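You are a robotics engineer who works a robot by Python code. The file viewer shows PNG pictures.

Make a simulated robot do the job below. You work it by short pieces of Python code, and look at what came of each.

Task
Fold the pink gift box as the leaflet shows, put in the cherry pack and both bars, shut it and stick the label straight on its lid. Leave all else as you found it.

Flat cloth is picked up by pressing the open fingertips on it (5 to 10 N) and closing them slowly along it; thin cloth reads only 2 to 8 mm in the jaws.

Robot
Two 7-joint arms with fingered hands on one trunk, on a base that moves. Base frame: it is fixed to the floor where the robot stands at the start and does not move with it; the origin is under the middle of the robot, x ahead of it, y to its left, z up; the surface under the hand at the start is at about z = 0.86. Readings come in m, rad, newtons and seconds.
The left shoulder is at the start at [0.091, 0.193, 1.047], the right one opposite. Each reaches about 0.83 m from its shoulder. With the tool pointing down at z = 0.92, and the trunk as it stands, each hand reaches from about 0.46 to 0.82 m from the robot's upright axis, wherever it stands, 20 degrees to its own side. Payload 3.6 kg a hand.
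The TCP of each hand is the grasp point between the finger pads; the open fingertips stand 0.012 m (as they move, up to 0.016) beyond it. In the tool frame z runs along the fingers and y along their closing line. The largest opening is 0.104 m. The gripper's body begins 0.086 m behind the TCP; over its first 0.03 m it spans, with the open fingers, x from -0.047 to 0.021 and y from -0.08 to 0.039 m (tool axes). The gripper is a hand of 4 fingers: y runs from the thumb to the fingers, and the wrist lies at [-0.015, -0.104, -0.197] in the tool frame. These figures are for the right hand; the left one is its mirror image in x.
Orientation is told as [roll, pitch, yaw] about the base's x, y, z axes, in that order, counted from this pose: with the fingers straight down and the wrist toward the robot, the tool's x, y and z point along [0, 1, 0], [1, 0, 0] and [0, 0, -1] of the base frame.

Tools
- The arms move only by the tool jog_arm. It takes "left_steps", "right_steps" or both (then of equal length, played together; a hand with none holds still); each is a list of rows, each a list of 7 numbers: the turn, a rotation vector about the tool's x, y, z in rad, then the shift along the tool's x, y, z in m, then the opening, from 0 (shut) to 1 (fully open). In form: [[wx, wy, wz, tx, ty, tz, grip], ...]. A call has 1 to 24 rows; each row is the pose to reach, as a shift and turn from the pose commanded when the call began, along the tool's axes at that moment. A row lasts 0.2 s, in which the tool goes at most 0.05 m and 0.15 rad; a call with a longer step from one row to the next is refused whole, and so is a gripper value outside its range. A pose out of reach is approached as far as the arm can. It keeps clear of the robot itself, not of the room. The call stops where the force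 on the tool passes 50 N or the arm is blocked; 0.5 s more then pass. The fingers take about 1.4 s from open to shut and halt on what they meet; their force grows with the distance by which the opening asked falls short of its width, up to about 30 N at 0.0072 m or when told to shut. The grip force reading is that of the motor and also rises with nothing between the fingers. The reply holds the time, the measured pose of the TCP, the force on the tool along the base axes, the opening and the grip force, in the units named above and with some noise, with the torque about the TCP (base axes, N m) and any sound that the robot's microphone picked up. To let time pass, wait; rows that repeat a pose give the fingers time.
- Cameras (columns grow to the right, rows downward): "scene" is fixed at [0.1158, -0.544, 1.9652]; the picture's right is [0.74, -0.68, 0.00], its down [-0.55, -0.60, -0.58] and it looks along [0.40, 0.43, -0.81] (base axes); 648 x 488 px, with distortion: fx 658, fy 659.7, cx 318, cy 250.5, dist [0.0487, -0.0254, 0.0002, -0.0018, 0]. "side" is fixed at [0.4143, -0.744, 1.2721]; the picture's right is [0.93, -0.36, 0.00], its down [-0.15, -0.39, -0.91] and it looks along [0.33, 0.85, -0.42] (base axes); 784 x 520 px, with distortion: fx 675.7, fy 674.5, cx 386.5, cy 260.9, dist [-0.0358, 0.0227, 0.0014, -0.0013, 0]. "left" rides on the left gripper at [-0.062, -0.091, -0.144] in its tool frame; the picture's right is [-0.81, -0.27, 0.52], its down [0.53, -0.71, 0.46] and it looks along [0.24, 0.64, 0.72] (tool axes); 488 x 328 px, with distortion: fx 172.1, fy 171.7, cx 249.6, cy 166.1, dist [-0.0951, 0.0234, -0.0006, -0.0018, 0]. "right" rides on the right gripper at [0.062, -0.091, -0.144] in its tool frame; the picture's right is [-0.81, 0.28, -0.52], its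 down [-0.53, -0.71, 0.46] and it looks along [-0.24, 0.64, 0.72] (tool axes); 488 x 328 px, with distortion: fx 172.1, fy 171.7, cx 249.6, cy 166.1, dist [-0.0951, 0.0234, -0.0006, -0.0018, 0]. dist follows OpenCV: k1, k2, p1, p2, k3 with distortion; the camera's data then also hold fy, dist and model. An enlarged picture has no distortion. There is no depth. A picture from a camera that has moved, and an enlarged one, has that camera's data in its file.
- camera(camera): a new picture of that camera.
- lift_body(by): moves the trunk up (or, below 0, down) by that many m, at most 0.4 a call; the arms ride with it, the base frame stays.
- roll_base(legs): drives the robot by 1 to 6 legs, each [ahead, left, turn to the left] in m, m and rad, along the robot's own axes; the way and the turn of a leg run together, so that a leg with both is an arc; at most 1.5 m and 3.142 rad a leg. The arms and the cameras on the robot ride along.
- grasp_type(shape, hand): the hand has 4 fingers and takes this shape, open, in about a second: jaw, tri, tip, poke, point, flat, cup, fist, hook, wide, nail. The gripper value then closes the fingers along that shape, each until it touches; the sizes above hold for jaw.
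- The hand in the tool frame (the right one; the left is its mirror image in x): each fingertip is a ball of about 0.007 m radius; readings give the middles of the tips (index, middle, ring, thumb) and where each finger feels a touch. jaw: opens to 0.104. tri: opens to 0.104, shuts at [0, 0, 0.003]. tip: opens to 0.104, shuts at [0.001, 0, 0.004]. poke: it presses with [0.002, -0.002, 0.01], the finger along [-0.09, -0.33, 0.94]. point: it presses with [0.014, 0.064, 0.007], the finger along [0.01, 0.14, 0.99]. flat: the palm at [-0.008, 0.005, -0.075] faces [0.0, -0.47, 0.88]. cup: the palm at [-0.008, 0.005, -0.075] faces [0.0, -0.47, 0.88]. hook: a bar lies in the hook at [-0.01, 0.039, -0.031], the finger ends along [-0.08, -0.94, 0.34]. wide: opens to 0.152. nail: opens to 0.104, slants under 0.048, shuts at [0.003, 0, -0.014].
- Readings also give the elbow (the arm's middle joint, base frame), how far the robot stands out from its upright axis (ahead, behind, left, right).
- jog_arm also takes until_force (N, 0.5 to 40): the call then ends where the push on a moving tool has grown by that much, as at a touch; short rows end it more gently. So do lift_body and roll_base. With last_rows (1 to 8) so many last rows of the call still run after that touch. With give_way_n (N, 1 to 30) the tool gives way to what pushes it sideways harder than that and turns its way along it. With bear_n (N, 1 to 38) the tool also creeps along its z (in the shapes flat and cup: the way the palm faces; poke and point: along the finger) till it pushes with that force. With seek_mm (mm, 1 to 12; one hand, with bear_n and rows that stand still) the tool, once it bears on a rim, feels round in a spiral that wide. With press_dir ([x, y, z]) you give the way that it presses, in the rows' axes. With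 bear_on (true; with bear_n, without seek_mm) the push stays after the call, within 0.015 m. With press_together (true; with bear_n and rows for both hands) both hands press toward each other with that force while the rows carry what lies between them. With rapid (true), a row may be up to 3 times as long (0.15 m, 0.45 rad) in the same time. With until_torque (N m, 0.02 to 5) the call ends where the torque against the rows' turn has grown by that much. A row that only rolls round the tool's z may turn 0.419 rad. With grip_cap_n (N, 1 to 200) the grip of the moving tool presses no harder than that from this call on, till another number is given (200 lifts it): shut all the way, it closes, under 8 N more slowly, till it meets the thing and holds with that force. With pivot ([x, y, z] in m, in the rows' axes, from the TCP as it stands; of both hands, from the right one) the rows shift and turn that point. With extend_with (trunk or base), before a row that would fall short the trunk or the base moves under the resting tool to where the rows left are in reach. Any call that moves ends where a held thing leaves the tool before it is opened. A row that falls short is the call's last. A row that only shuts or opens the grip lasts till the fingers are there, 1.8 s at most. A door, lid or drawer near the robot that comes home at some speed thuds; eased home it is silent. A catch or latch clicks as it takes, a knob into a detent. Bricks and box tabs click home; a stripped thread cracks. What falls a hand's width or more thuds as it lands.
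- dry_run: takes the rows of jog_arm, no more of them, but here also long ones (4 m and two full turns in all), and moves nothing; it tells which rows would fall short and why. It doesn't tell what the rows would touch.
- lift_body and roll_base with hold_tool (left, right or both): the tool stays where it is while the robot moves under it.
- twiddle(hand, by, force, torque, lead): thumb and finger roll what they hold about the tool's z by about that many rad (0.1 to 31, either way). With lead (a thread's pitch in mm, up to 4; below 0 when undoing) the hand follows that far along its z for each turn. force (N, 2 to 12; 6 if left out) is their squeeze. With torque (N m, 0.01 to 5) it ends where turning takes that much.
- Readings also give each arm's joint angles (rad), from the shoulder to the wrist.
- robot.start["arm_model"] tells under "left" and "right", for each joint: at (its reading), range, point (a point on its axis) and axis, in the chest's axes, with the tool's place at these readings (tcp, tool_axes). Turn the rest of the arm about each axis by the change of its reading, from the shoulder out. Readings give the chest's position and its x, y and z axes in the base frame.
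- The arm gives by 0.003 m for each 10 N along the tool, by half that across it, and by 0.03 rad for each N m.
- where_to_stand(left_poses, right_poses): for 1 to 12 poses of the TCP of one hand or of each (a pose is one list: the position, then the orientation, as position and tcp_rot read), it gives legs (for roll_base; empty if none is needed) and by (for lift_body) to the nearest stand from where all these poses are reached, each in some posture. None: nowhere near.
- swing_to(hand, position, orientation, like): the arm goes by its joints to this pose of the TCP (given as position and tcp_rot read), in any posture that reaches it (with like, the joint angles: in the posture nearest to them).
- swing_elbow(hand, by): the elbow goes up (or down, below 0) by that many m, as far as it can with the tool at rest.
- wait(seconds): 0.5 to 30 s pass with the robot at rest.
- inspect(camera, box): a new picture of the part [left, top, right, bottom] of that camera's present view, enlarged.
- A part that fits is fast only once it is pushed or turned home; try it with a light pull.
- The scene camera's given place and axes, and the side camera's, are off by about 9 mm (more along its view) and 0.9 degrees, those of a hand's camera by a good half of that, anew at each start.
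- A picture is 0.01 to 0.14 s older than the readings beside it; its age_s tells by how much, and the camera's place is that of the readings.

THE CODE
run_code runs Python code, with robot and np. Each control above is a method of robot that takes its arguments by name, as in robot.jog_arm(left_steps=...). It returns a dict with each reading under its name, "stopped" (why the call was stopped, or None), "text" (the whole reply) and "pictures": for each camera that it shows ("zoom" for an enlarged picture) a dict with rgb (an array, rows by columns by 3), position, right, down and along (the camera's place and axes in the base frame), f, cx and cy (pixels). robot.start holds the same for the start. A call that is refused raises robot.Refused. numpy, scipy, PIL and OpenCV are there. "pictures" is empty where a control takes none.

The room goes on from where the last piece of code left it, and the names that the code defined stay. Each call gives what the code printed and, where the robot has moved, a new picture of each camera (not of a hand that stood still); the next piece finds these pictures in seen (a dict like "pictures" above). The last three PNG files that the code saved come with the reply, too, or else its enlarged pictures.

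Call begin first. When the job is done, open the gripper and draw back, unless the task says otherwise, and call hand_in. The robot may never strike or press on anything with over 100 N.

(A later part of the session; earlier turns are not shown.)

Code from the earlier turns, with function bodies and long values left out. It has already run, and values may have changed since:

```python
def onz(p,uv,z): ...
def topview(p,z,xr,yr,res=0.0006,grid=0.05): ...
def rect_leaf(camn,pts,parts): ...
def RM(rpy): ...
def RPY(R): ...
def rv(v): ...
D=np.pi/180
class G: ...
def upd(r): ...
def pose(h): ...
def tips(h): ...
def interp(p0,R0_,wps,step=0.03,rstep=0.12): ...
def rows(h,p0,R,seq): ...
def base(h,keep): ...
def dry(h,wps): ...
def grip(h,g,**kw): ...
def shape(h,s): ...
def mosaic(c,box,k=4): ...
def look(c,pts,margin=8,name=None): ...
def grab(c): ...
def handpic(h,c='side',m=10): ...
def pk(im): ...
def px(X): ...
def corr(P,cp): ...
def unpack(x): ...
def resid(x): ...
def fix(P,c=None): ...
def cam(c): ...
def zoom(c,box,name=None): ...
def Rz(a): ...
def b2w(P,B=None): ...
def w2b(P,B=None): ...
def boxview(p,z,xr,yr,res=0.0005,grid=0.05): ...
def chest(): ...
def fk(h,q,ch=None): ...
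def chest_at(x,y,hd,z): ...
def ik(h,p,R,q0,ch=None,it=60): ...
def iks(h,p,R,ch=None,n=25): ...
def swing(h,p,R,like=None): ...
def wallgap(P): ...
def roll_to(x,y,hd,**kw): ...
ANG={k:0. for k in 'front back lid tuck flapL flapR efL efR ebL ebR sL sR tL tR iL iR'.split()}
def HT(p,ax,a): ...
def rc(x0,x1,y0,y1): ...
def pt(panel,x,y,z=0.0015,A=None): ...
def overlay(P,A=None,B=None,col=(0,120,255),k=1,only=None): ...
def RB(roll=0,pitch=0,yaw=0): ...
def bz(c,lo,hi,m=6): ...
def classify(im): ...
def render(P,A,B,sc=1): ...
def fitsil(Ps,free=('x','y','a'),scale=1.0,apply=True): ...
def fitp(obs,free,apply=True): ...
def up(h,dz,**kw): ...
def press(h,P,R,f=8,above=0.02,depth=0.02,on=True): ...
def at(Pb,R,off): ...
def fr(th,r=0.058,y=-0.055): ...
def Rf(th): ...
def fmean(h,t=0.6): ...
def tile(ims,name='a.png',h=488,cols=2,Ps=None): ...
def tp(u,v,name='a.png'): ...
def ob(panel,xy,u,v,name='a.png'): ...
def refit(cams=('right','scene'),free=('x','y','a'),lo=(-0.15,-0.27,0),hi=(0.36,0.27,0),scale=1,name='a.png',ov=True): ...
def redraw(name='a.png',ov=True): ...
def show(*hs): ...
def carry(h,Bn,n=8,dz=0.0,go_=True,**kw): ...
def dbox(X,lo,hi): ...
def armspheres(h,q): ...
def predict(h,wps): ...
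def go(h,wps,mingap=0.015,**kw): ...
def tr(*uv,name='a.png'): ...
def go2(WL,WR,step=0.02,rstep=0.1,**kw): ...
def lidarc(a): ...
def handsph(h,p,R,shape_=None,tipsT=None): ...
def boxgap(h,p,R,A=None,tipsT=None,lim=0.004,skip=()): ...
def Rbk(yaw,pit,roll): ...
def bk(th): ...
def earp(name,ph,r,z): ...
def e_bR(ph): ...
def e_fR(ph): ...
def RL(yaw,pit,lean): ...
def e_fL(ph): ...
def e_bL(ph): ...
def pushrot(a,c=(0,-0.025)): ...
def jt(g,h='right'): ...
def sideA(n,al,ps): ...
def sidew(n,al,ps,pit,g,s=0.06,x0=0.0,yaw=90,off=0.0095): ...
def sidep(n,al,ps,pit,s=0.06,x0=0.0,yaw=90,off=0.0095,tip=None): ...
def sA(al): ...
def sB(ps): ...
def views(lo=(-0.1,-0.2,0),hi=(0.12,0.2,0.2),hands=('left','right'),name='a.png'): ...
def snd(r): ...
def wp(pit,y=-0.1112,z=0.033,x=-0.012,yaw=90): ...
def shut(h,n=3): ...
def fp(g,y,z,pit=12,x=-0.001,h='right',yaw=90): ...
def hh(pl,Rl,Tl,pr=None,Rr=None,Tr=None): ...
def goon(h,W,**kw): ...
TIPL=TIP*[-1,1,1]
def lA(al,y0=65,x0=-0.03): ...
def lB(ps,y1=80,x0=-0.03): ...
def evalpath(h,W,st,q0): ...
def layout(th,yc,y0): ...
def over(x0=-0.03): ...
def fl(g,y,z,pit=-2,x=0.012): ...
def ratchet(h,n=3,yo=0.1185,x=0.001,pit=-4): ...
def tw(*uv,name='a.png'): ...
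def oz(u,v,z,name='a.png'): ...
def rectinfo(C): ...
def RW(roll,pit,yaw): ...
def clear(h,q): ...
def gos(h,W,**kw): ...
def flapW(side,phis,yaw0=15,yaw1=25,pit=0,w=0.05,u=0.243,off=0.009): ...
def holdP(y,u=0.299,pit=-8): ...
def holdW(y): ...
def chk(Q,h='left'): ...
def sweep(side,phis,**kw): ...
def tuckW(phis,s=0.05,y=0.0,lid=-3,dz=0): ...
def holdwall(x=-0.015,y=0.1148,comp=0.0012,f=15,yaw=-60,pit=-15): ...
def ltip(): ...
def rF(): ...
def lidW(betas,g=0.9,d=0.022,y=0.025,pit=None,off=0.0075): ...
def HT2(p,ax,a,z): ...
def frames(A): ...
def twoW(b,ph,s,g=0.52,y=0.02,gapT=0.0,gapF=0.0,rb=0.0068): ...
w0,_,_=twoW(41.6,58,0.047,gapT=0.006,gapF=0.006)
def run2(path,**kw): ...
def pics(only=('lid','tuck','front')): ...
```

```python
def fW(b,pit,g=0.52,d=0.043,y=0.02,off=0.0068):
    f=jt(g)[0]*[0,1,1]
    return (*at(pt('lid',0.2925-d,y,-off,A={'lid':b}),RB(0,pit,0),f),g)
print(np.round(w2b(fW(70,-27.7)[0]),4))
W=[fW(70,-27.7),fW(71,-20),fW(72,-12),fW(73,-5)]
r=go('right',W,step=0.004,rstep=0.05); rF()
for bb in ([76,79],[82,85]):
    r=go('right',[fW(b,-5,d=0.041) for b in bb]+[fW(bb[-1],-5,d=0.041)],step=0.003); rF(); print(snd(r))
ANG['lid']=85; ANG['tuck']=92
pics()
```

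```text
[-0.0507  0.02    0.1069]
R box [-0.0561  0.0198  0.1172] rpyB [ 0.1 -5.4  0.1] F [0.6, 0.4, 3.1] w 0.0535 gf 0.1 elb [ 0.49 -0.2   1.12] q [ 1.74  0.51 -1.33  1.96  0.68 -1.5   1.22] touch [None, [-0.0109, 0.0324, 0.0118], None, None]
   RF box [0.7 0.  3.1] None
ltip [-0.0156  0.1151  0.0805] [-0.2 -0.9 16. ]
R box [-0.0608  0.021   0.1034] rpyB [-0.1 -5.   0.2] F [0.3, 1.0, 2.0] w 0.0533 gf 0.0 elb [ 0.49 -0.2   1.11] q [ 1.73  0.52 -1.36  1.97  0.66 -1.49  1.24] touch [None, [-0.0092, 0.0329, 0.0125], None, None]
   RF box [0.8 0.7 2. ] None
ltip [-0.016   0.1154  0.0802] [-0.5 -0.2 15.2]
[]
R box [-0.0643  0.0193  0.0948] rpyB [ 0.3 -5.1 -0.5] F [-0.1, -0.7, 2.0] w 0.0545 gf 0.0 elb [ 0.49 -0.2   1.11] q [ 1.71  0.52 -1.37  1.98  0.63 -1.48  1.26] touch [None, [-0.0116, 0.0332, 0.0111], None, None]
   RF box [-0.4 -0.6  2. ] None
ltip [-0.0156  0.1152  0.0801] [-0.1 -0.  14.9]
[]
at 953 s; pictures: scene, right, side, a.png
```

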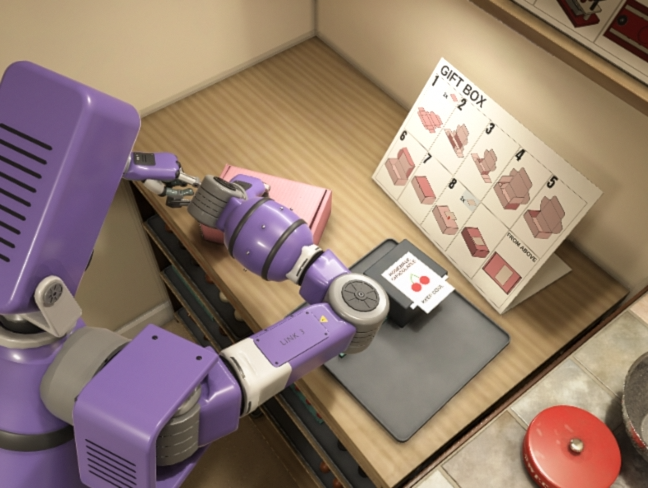

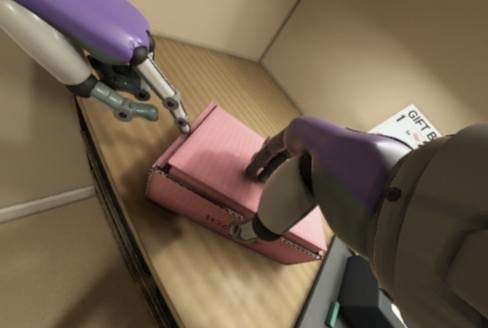

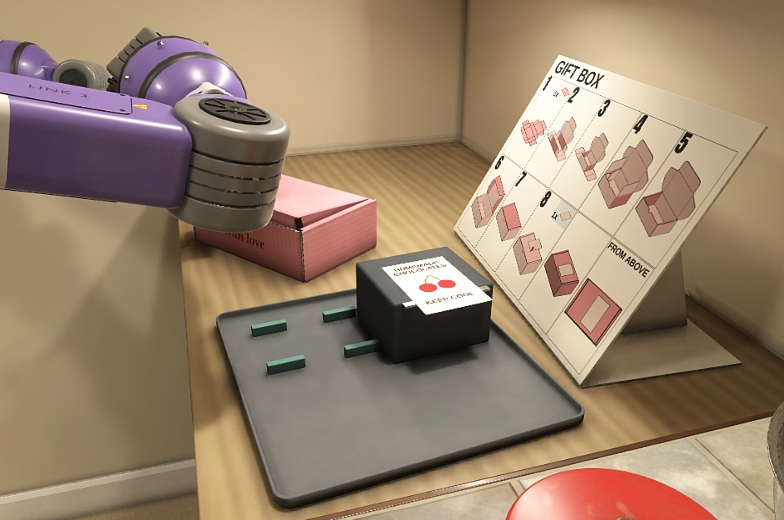

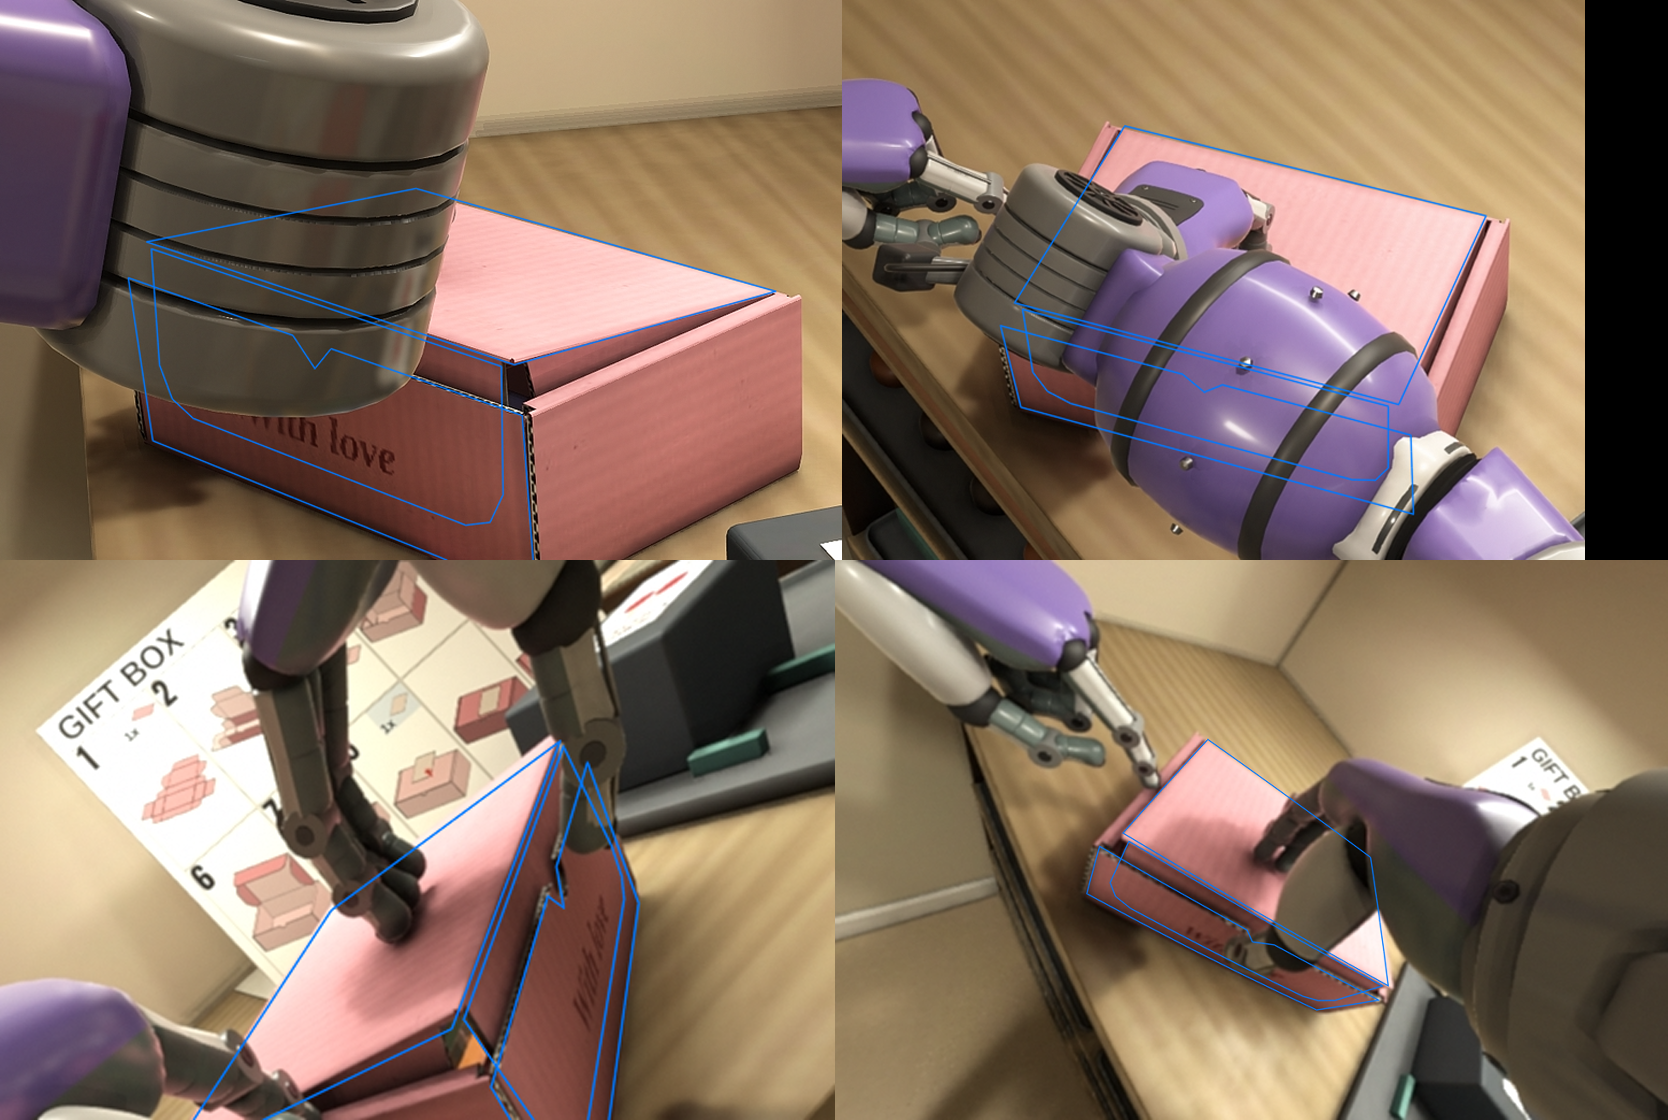

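```python
r=go('right',[fW(97,-5,d=0.041)],step=0.002,until_force=6); rF(); print(snd(r))
p,R=pose('right'); print('finger z',w2b(p+R@np.array(G.st['right_fingertips'][1])))
r=go('right',[(p,R,0.52)]*6,bear_n=10); rF(); print(snd(r))
p,R=pose('right'); print('finger z',w2b(p+R@np.array(G.st['right_fingertips'][1])))
ANG['lid']=92; ANG['tuck']=88
pics(None)
```

```text
R box [-0.064   0.0182  0.081 ] rpyB [ 0.2 -4.9  0.2] F [-0.7, -1.5, 2.0] w 0.0536 gf 0.0 elb [ 0.49 -0.21  1.1 ] q [ 1.68  0.53 -1.38  1.98  0.6  -1.46  1.25] touch [None, [-0.0089, 0.0338, 0.0116], None, None]
   >> stopped in row 11 (right hand): the force on the tool changed by as much as was asked; the commanded pose now lies on the row's line, as far along as the tool got []
   RF box [-1.4 -0.9  2. ] None
ltip [-0.0162  0.115   0.0801] [-0.7  1.4 14.5]
[]
finger z [-0.0299  0.0072  0.0795]
R box [-0.0653  0.0191  0.08  ] rpyB [-0.1 -5.5  0.1] F [-2.9, -2.7, 9.5] w 0.0537 gf 0.1 elb [ 0.48 -0.21  1.1 ] q [ 1.67  0.53 -1.38  1.98  0.59 -1.46  1.26] touch [[0.0094, 0.0351, 0.0128], [-0.0094, 0.0322, 0.011], None, None]
   RF box [-3.9 -0.9  9.5] None
ltip [-0.016   0.1152  0.0803] [ 1.3 -0.2 14.6]
[]
finger z [-0.0311  0.0089  0.0812]
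at 958 s; pictures: scene, right, left, side, a.png
```

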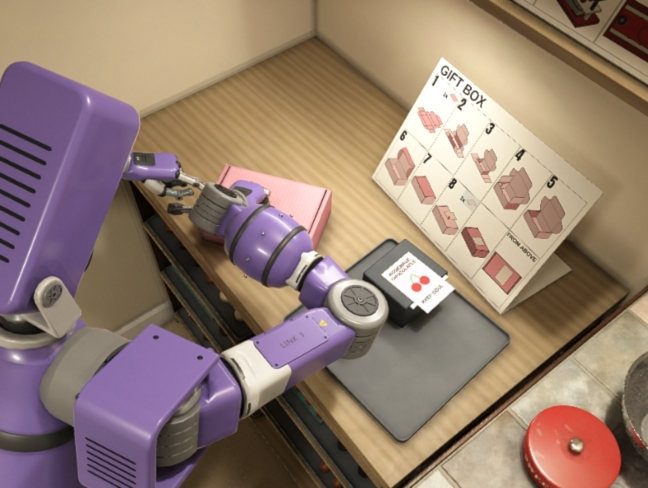

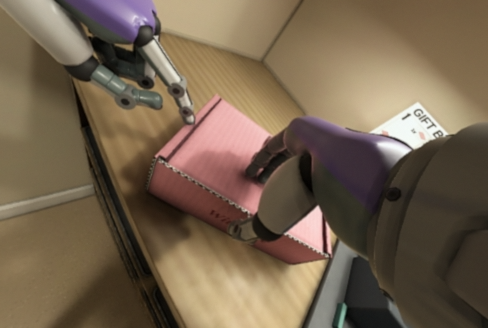

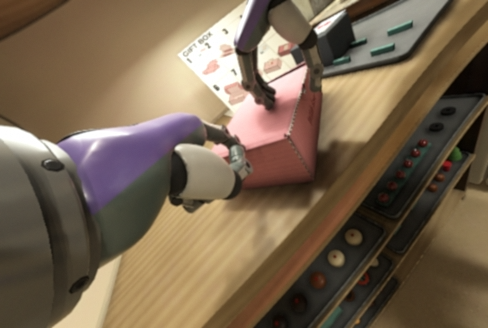

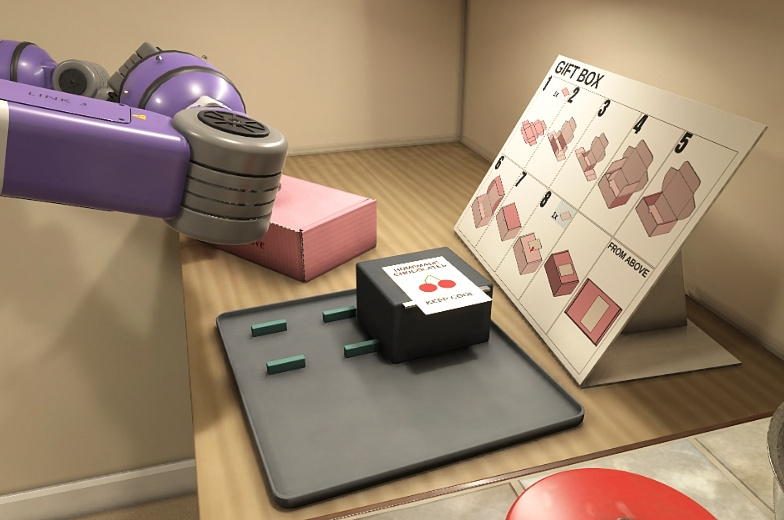

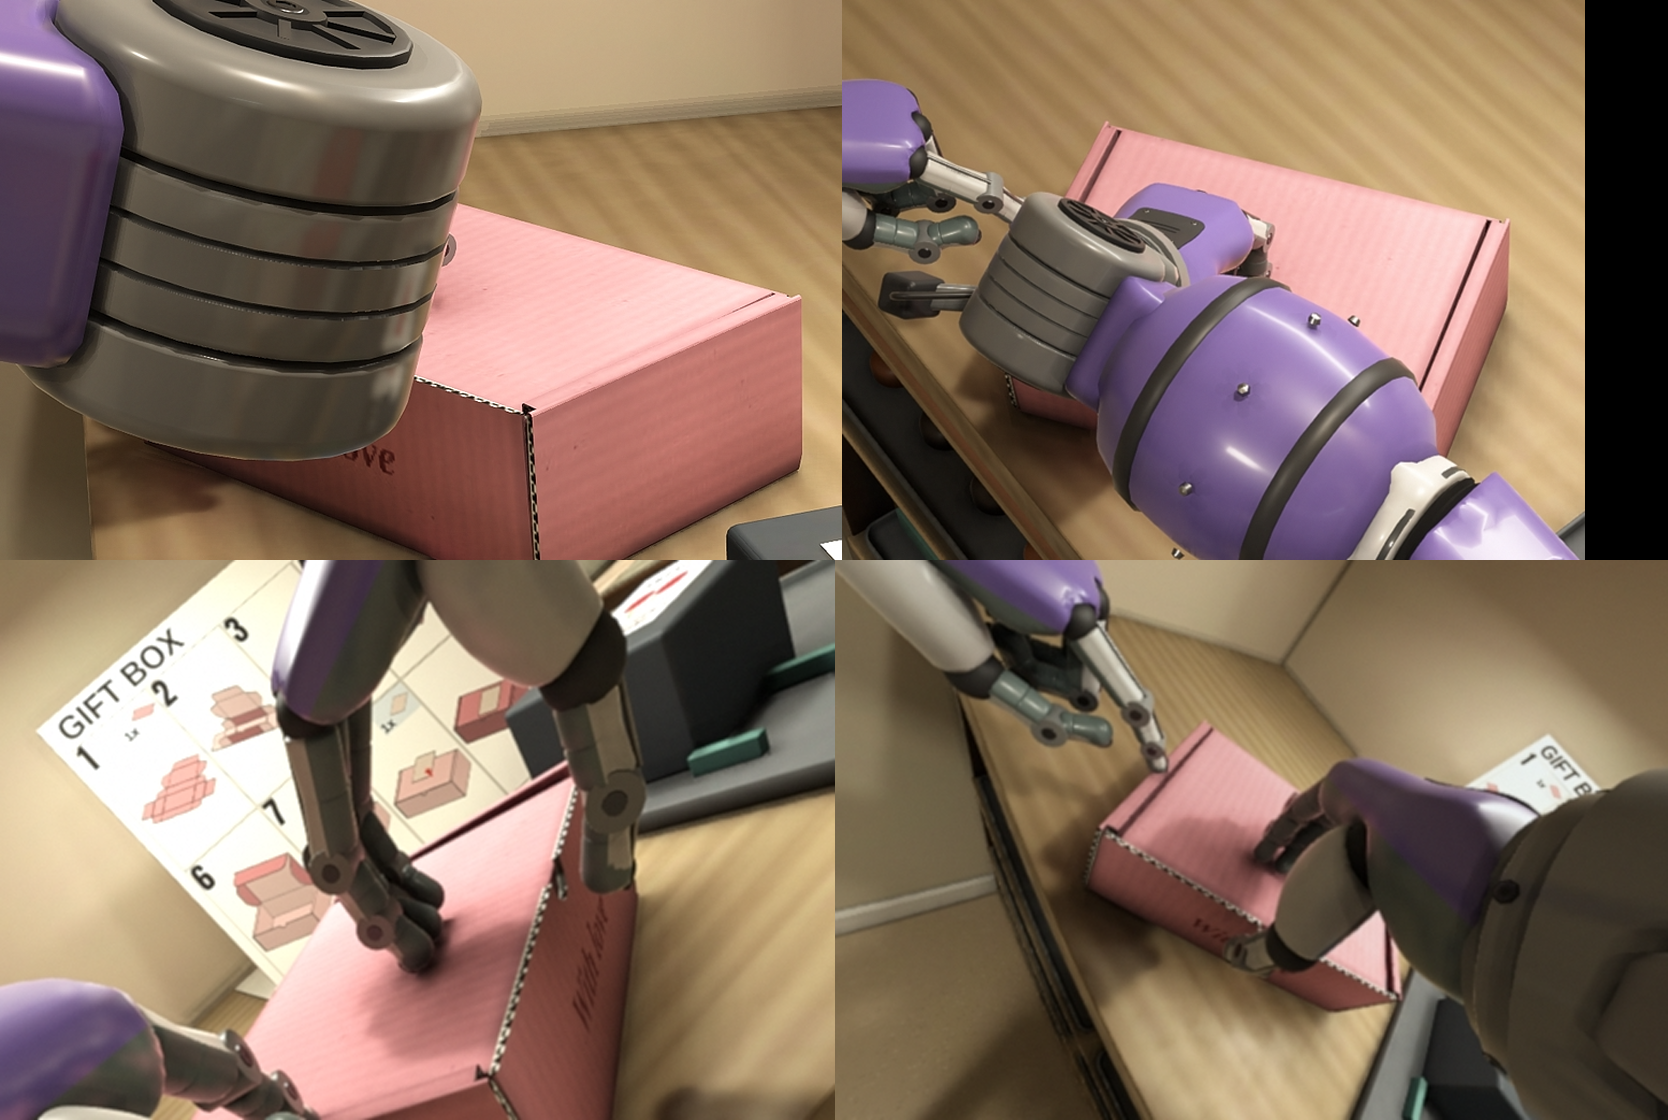

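```python
r=upd(robot.wait(seconds=3)); rF()
p,R=pose('right'); goon('right',[(p+[0,0,0.012],R,0.52)],step=0.002); rF()
p,R=pose('right'); goon('right',[(p+[0,0,0.06],R,0.52)],step=0.015)
gos('right',[(b2w([-0.09,-0.16,0.25]),RB(0,-10,5),0.52)])
r=upd(robot.wait(seconds=2))
pics(None)
```

```text
RF box [-3.5 -1.  11.1] None
ltip [-0.0154  0.1155  0.0802] [ 2.7 -0.3 14.4]
R box [-0.0633  0.0192  0.0875] rpyB [-0.  -4.6  0.2] F [0.6, -1.0, -0.6] w 0.0549 gf 0.0 elb [ 0.49 -0.2   1.1 ] q [ 1.69  0.52 -1.36  1.98  0.62 -1.48  1.24] touch None
   RF box [ 0.  -1.2 -0.6] None
ltip [-0.0158  0.1153  0.0801] [-0.1  0.8 15.6]
R box [-0.0657  0.0188  0.1469] rpyB [ 0.  -4.6  0.3] F [-1.1, -0.5, -1.5] w 0.0543 gf 0.0 elb [ 0.49 -0.2   1.14] q [ 1.78  0.51 -1.29  2.    0.75 -1.57  1.22] touch None
R box [-0.0909 -0.16    0.2505] rpyB [  0.  -10.    4.7] F [0.2, -0.1, 0.6] w 0.0543 gf 0.0 elb [ 0.44 -0.36  1.18] q [ 1.85  1.07 -1.02  2.1   1.13 -1.36  0.76] touch None
at 967 s; pictures: scene, right, side, a.png
```

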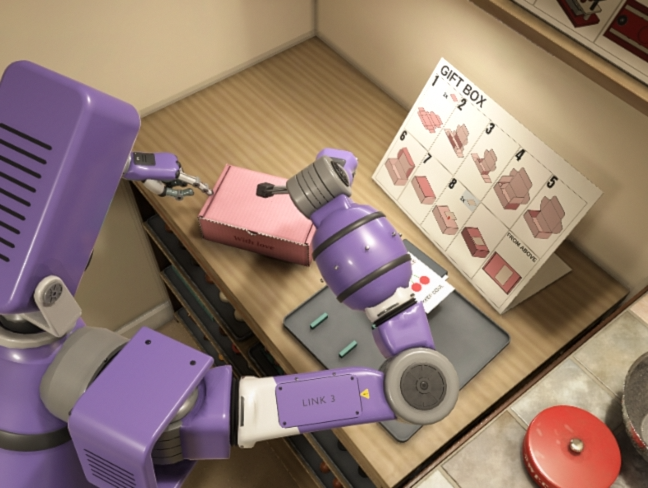

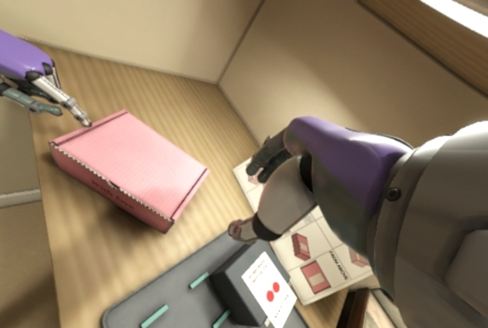

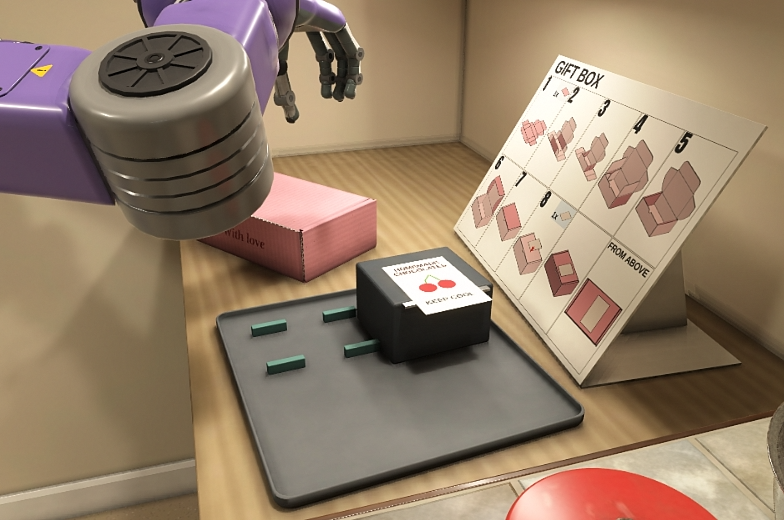

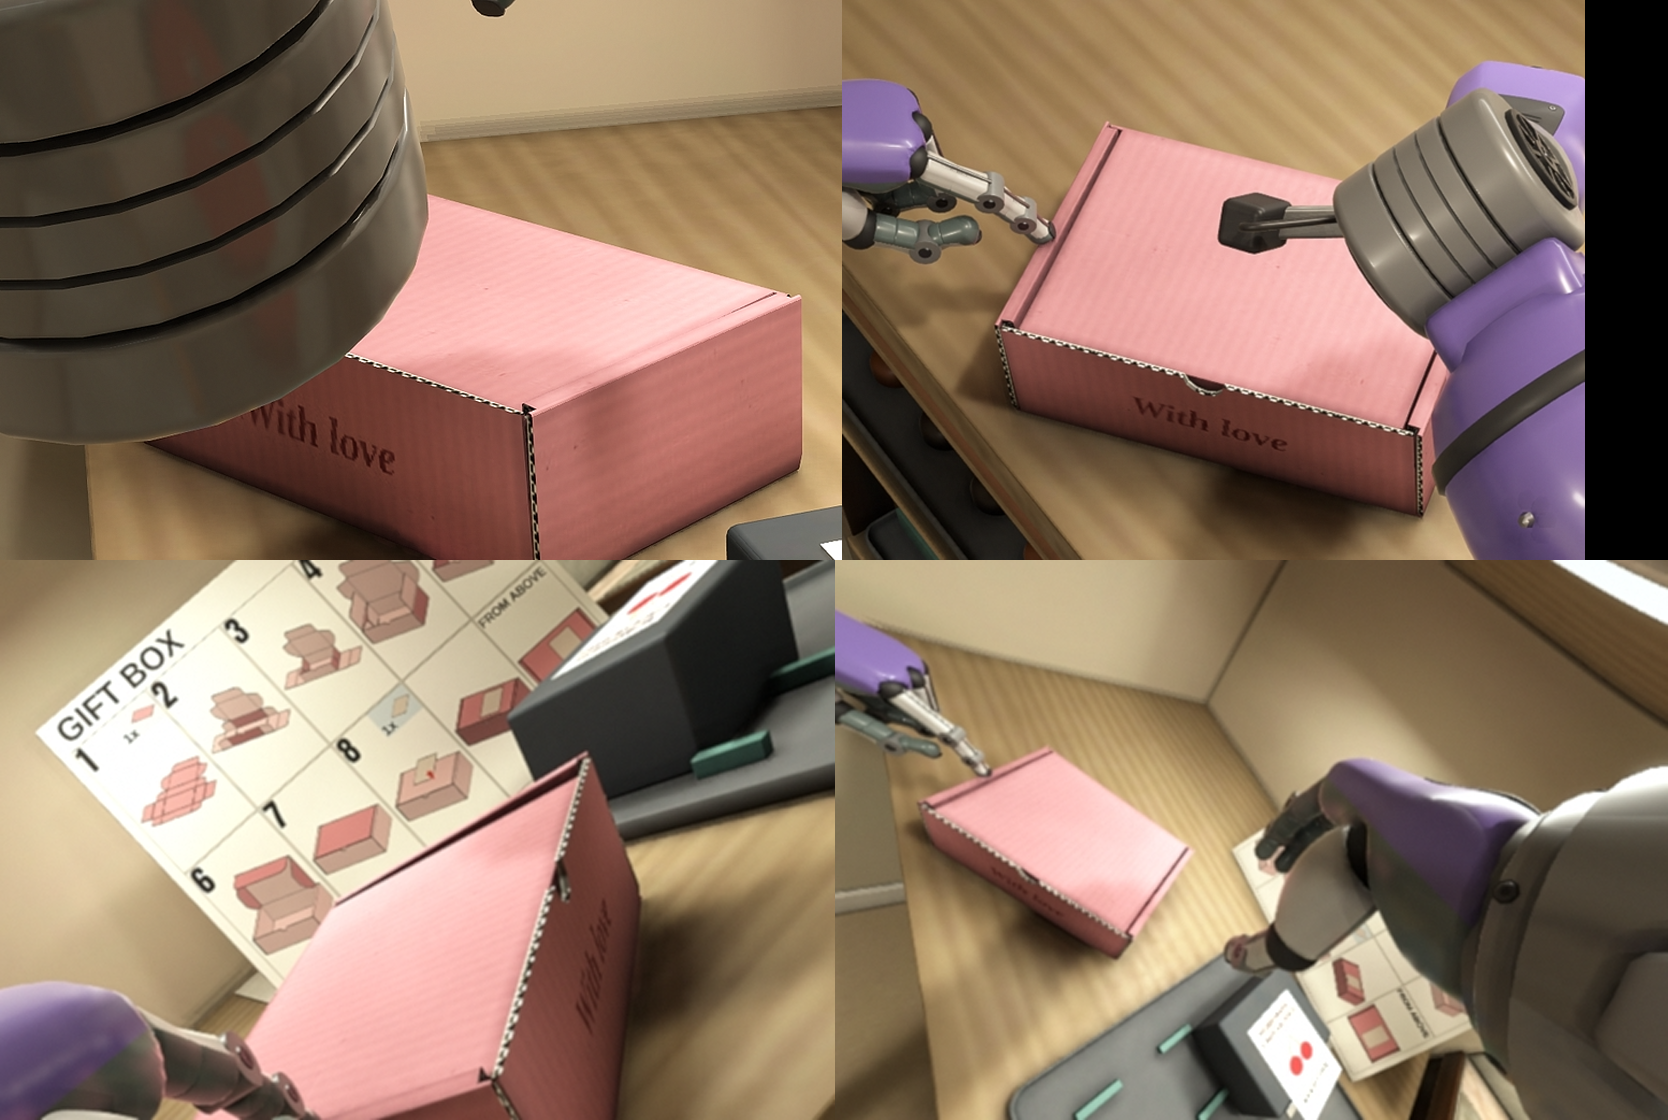

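```python
p,R=pose('left'); goon('left',[(p+[0,0,0.03],R)],step=0.006,quiet=True); G.cmd={}
gos('left',[at([-0.02,0.17,0.17],RB(0,-15,-50),TIPL)])
ANG['lid']=92; ANG['tuck']=87
Lb=np.array([[0.62,-0.25,0.87],[0.78,-0.25,0.96],[0.62,-0.07,0.96],[0.78,-0.07,0.87]])
G.Ps=[look('side',Lb),look('right',Lb)]
z=robot.inspect(camera='side',box=[520,205,640,345])['pictures']['zoom']; z2=robot.inspect(camera='scene',box=[425,180,545,305])['pictures']['zoom']
tile([G.Ps[0]['rgb'],G.Ps[1]['rgb'],z['rgb'],z2['rgb']],h=600,Ps=G.Ps+[None,None])
```

```text
L box [-0.0491  0.2256  0.1551] rpyB [  0.2 -15.  -50.3] F [-0.6, 0.0, -1.2] w 0.0961 gf 0.0 elb [0.04 0.48 1.15] q [ 1.57  1.25 -1.09  2.04  1.44 -0.77  0.03] touch None
at 970 s; pictures: scene, left, side, a.png
```

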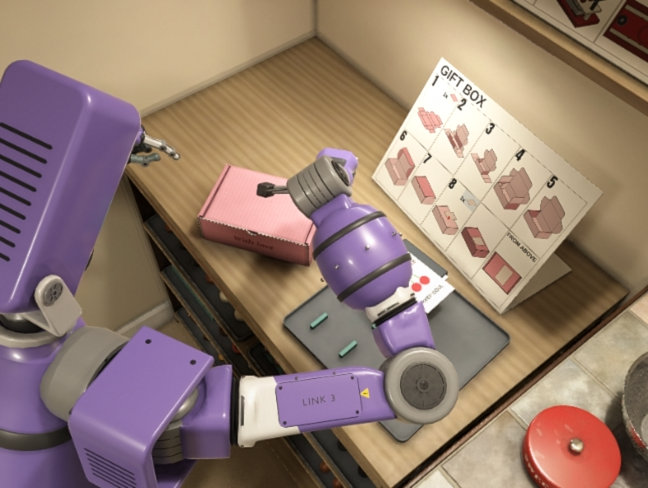

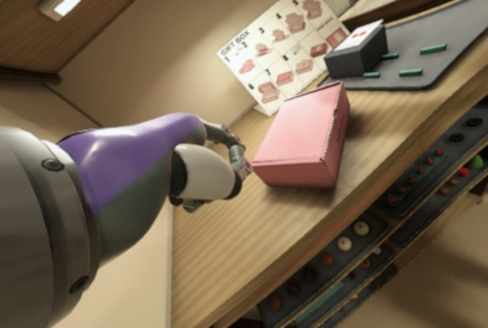

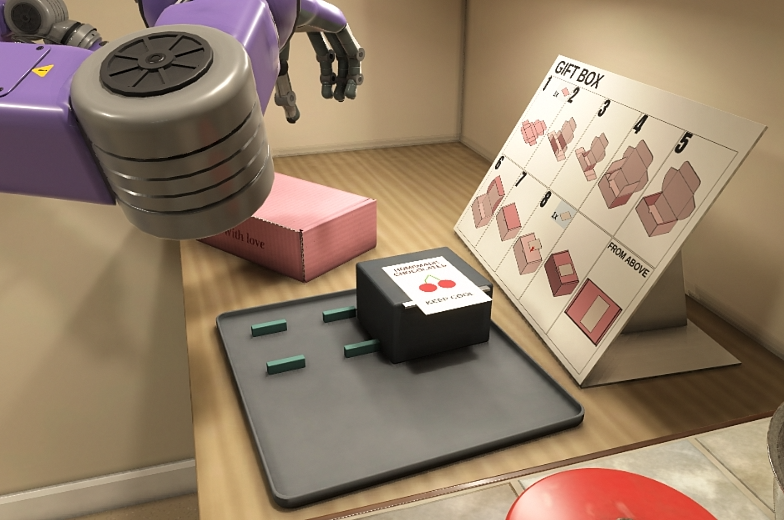

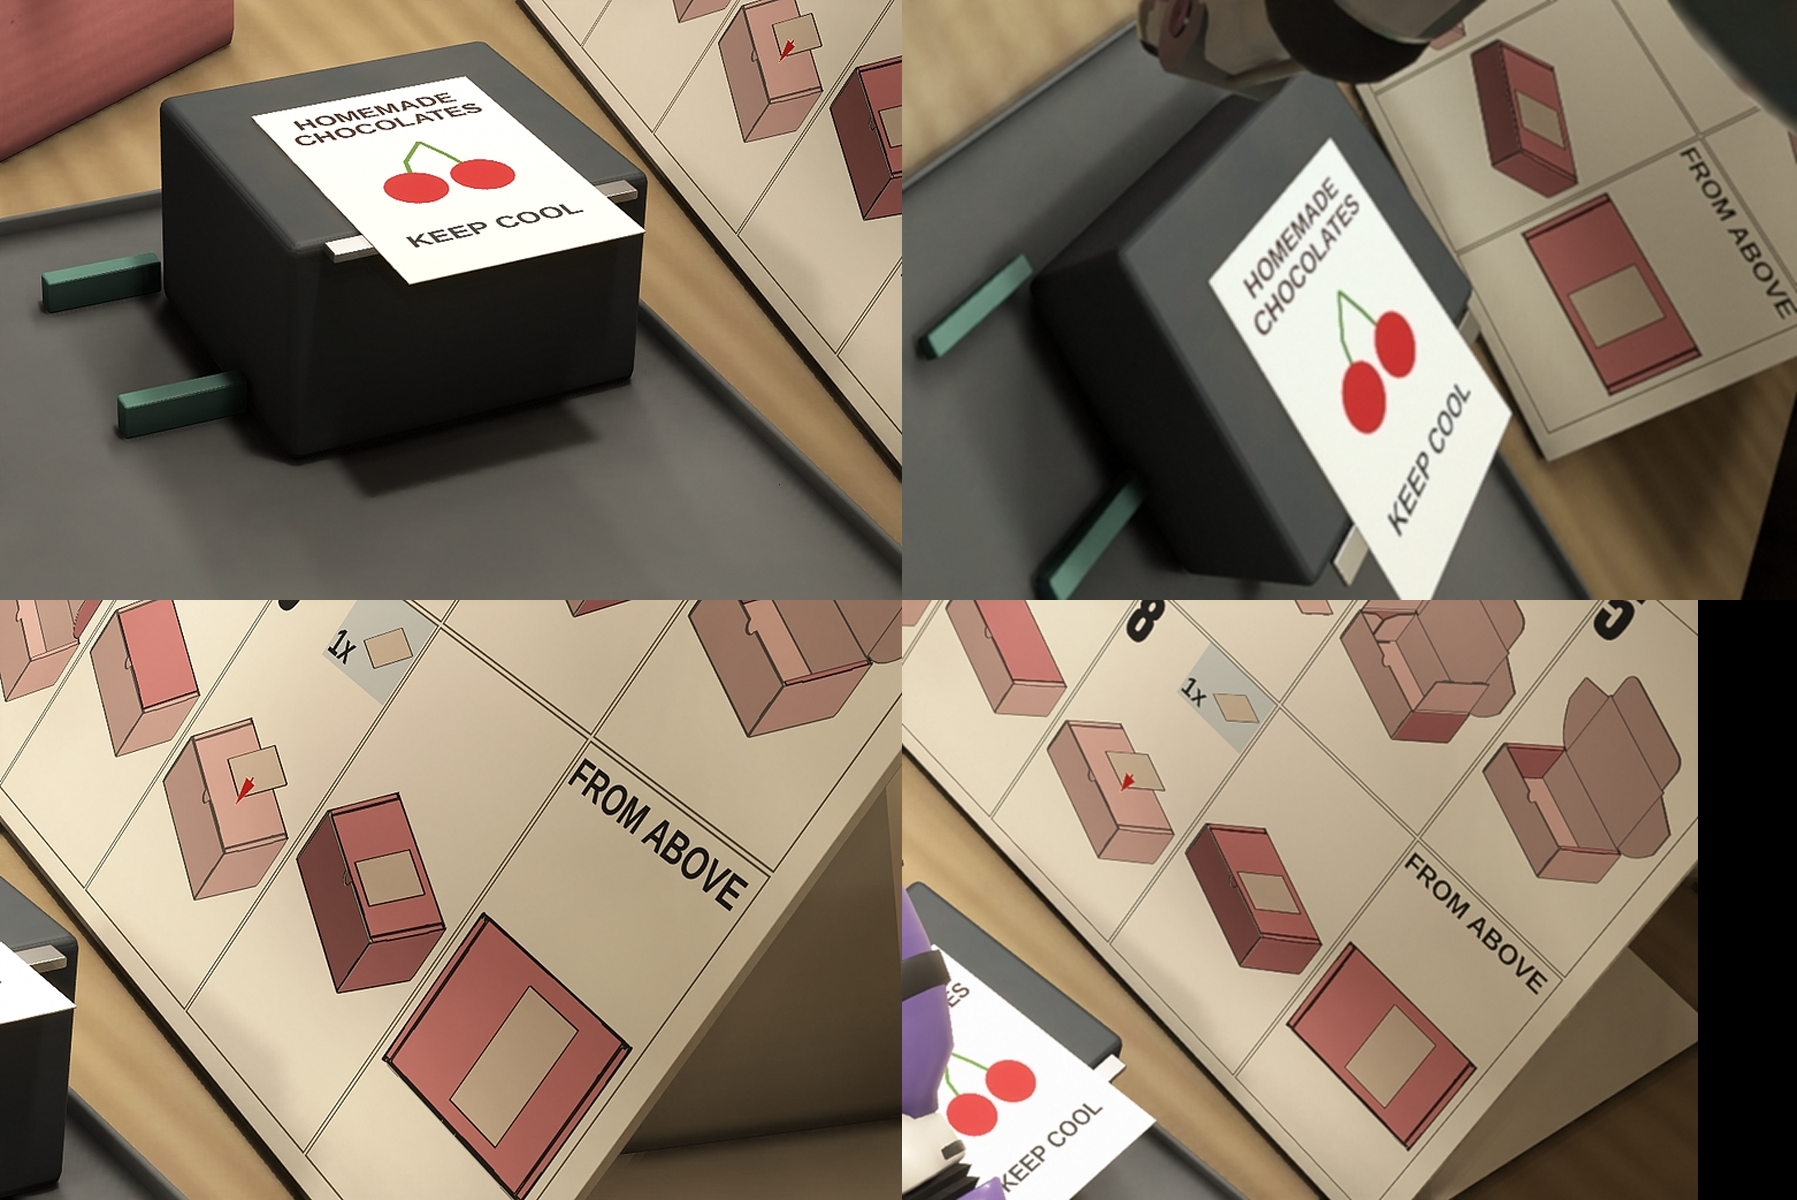

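```python
for a,b in (((253,116),(1211,281)),((467,77),(1332,139)),((644,231),(1511,412))):
    print(np.round(tw(a,b),4))
for uv in ((253,116),(467,77),(644,231),(409,283)): print(np.round(oz(*uv,0.943),4))
print('bar',np.round(oz(324,243,0.940),4),np.round(oz(334,255,0.940),4),np.round(oz(636,190,0.940),4))
def Rup(psi,tau,roll=0):  # palm up: fingers below, thumb on top
    return Rz(psi*D)@rv([0,tau*D,0])@rv([roll*D,0,0])@np.array([[0,0,1],[-1,0,0],[0,-1,0]],float)
print(np.linalg.det(Rup(0,0)))
Pp=np.array([0.70,-0.216,0.943])
for st in ((0.054,-0.035,22*D,1.2),(0.08,-0.03,0,1.2),(0.1,-0.1,0,1.2)):
    ch=chest_at(*st)
    for nm,R in (('up90',Rup(90,0)),('up70',Rup(70,0)),('up50',Rup(50,0)),('dn90',RW(0,-55,90)),('dn60',RW(0,-55,60)),('dn40',RW(0,-55,40))):
        o=iks('right',Pp,R,ch,n=20)
        print(np.round(st,2),nm,[(round(m,2),np.round(q,1).tolist(),np.round(e,2).tolist()) for m,q,e in o[:2]])
```

```text
[ 0.6602 -0.1139  0.9419]
[ 0.7364 -0.1121  0.9417]
[ 0.7391 -0.2252  0.9419]
[ 0.6594 -0.116   0.943 ]
[ 0.7353 -0.1144  0.943 ]
[ 0.7379 -0.227   0.943 ]
[ 0.6622 -0.2296  0.943 ]
bar [ 0.6509 -0.1952  0.94  ] [ 0.6509 -0.2027  0.94  ] [ 0.7511 -0.1991  0.94  ]
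1.0
[ 0.05 -0.04  0.38  1.2 ] up90 [(np.float64(0.71), [1.7, 1.2, -1.6, 0.9, -0.5, 1.3, -1.8], [0.41, -0.4, 1.15]), (np.float64(0.69), [1.6, 1.2, -1.4, 0.9, -0.6, 1.3, -1.8], [0.41, -0.41, 1.14])]
[ 0.05 -0.04  0.38  1.2 ] up70 [(np.float64(1.11), [1.1, 1.4, -1.0, 1.4, -0.6, 0.8, -1.5], [0.35, -0.45, 1.15]), (np.float64(1.11), [1.2, 1.5, -1.1, 1.4, -0.6, 0.8, -1.5], [0.36, -0.45, 1.15])]
[ 0.05 -0.04  0.38  1.2 ] up50 [(np.float64(0.77), [1.0, 1.6, -1.0, 1.7, -0.7, 0.3, -1.1], [0.33, -0.47, 1.18]), (np.float64(0.77), [0.9, 1.6, -0.9, 1.7, -0.7, 0.3, -1.1], [0.33, -0.47, 1.18])]
[ 0.05 -0.04  0.38  1.2 ] dn90 []
[ 0.05 -0.04  0.38  1.2 ] dn60 [(np.float64(1.09), [0.6, 1.3, -0.5, 1.3, 0.2, 0.9, 1.0], [0.34, -0.44, 1.09]), (np.float64(1.09), [0.6, 1.3, -0.5, 1.3, 0.2, 0.9, 1.0], [0.34, -0.44, 1.09])]
[ 0.05 -0.04  0.38  1.2 ] dn40 [(np.float64(0.87), [0.1, 1.2, -0.0, 1.6, 0.7, 0.5, 0.5], [0.29, -0.46, 1.09]), (np.float64(0.87), [0.1, 1.4, -0.2, 1.6, 0.9, 0.6, 0.3], [0.31, -0.47, 1.11])]
[ 0.08 -0.03  0.    1.2 ] up90 [(np.float64(0.6), [1.7, 0.7, -1.5, 0.7, -0.7, 1.4, -1.8], [0.41, -0.39, 1.12]), (np.float64(0.6), [1.7, 0.7, -1.5, 0.7, -0.7, 1.4, -1.8], [0.41, -0.39, 1.12])]
[ 0.08 -0.03  0.    1.2 ] up70 [(np.float64(1.11), [1.7, 0.9, -1.4, 1.3, -0.8, 0.9, -1.3], [0.34, -0.46, 1.12]), (np.float64(1.08), [1.6, 0.9, -1.3, 1.3, -0.9, 0.9, -1.3], [0.34, -0.46, 1.11])]
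[ 0.08 -0.03  0.    1.2 ] up50 [(np.float64(0.89), [1.8, 1.1, -1.7, 1.6, -1.1, 0.4, -0.7], [0.32, -0.48, 1.14]), (np.float64(0.89), [1.3, 1.0, -1.0, 1.6, -1.5, 0.7, -0.6], [0.3, -0.47, 1.08])]
[ 0.08 -0.03  0.    1.2 ] dn90 []
[ 0.08 -0.03  0.    1.2 ] dn60 [(np.float64(1.1), [1.4, 0.9, -1.3, 1.1, 0.1, 0.9, 1.1], [0.33, -0.45, 1.07]), (np.float64(1.1), [1.4, 0.9, -1.2, 1.1, 0.0, 0.9, 1.1], [0.33, -0.45, 1.07])]
[ 0.08 -0.03  0.    1.2 ] dn40 [(np.float64(0.97), [0.8, 0.7, -0.3, 1.5, -1.0, 0.5, 1.7], [0.25, -0.41, 0.96]), (np.float64(0.97), [1.1, 1.0, -1.0, 1.5, 0.4, 0.4, 0.7], [0.28, -0.47, 1.05])]
[ 0.1 -0.1  0.   1.2] up90 [(np.float64(0.85), [1.7, 0.7, -1.5, 1.1, -0.7, 1.2, -1.6], [0.41, -0.48, 1.12]), (np.float64(0.8), [1.6, 0.7, -1.4, 1.1, -0.9, 1.2, -1.5], [0.41, -0.48, 1.1])]
[ 0.1 -0.1  0.   1.2] up70 [(np.float64(1.03), [1.7, 0.9, -1.5, 1.5, -0.9, 0.7, -1.1], [0.37, -0.52, 1.12]), (np.float64(1.03), [1.5, 0.9, -1.3, 1.5, -1.1, 0.8, -1.1], [0.36, -0.52, 1.1])]
[ 0.1 -0.1  0.   1.2] up50 [(np.float64(0.72), [1.9, 1.0, -1.8, 1.8, -1.7, 0.3, -0.1], [0.36, -0.54, 1.15]), (np.float64(0.72), [1.4, 1.0, -1.2, 1.8, -1.8, 0.6, -0.2], [0.34, -0.54, 1.08])]
[ 0.1 -0.1  0.   1.2] dn90 []
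[ 0.1 -0.1  0.   1.2] dn60 [(np.float64(1.13), [1.4, 0.9, -1.3, 1.4, 0.1, 0.6, 1.0], [0.35, -0.52, 1.06]), (np.float64(1.13), [1.4, 0.9, -1.3, 1.4, 0.1, 0.6, 1.0], [0.35, -0.52, 1.07])]
[ 0.1 -0.1  0.   1.2] dn40 [(np.float64(0.8), [0.7, 0.4, -0.2, 1.7, 1.6, -0.5, -1.1], [0.26, -0.42, 0.92]), (np.float64(0.8), [1.2, 1.0, -1.2, 1.7, 1.2, 0.3, -0.1], [0.32, -0.53, 1.05])]
at 970 s; pictures: none, as the robot has not moved
```

```python
Ps_=[cam('scene'),cam('side')]
import cv2
def redmask(P,box):
    im=P['rgb'].astype(int); m=(im[...,0]>150)&(im[...,0]>im[...,1]*1.7)&(im[...,0]>im[...,2]*1.7); M=np.zeros_like(m); M[box[1]:box[3],box[0]:box[2]]=1; return (m&M).astype(np.uint8)
cs=[]
for P,bx in zip(Ps_,((510,390,640,488),(480,440,784,520))):
    m=redmask(P,bx); m=cv2.morphologyEx(m,cv2.MORPH_CLOSE,np.ones((7,7),np.uint8)); c=max(cv2.findContours(m,cv2.RETR_EXTERNAL,cv2.CHAIN_APPROX_NONE)[0],key=len)[:,0]
    c=c[c[:,1]<m.shape[0]-4]; cs.append(c[::4])
for z in (0.90,0.93,0.96,0.99,1.02):
    o=[]
    for P,c in zip(Ps_,cs):
        X=np.array([onz(P,uv,z) for uv in c.astype(float)]).reshape(-1,3)[:,:2]
        s=np.linalg.lstsq(np.c_[2*X,np.ones(len(X))],(X**2).sum(1),rcond=None)[0]; o.append((np.round(s[:2],3).tolist(),round(float(np.sqrt(s[2]+s[:2]@s[:2])),3)))
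    print(z,o)
```

```text
(p, uv, z)
0.9 [([0.674, -0.546], 0.074), ([0.693, -0.497], 0.07)]
0.93 [([0.658, -0.546], 0.072), ([0.671, -0.517], 0.064)]
0.96 [([0.642, -0.545], 0.07), ([0.649, -0.537], 0.059)]
0.99 [([0.627, -0.545], 0.068), ([0.627, -0.557], 0.053)]
1.02 [([0.611, -0.545], 0.066), ([0.605, -0.578], 0.048)]
at 970 s; pictures: none, as the robot has not moved
```

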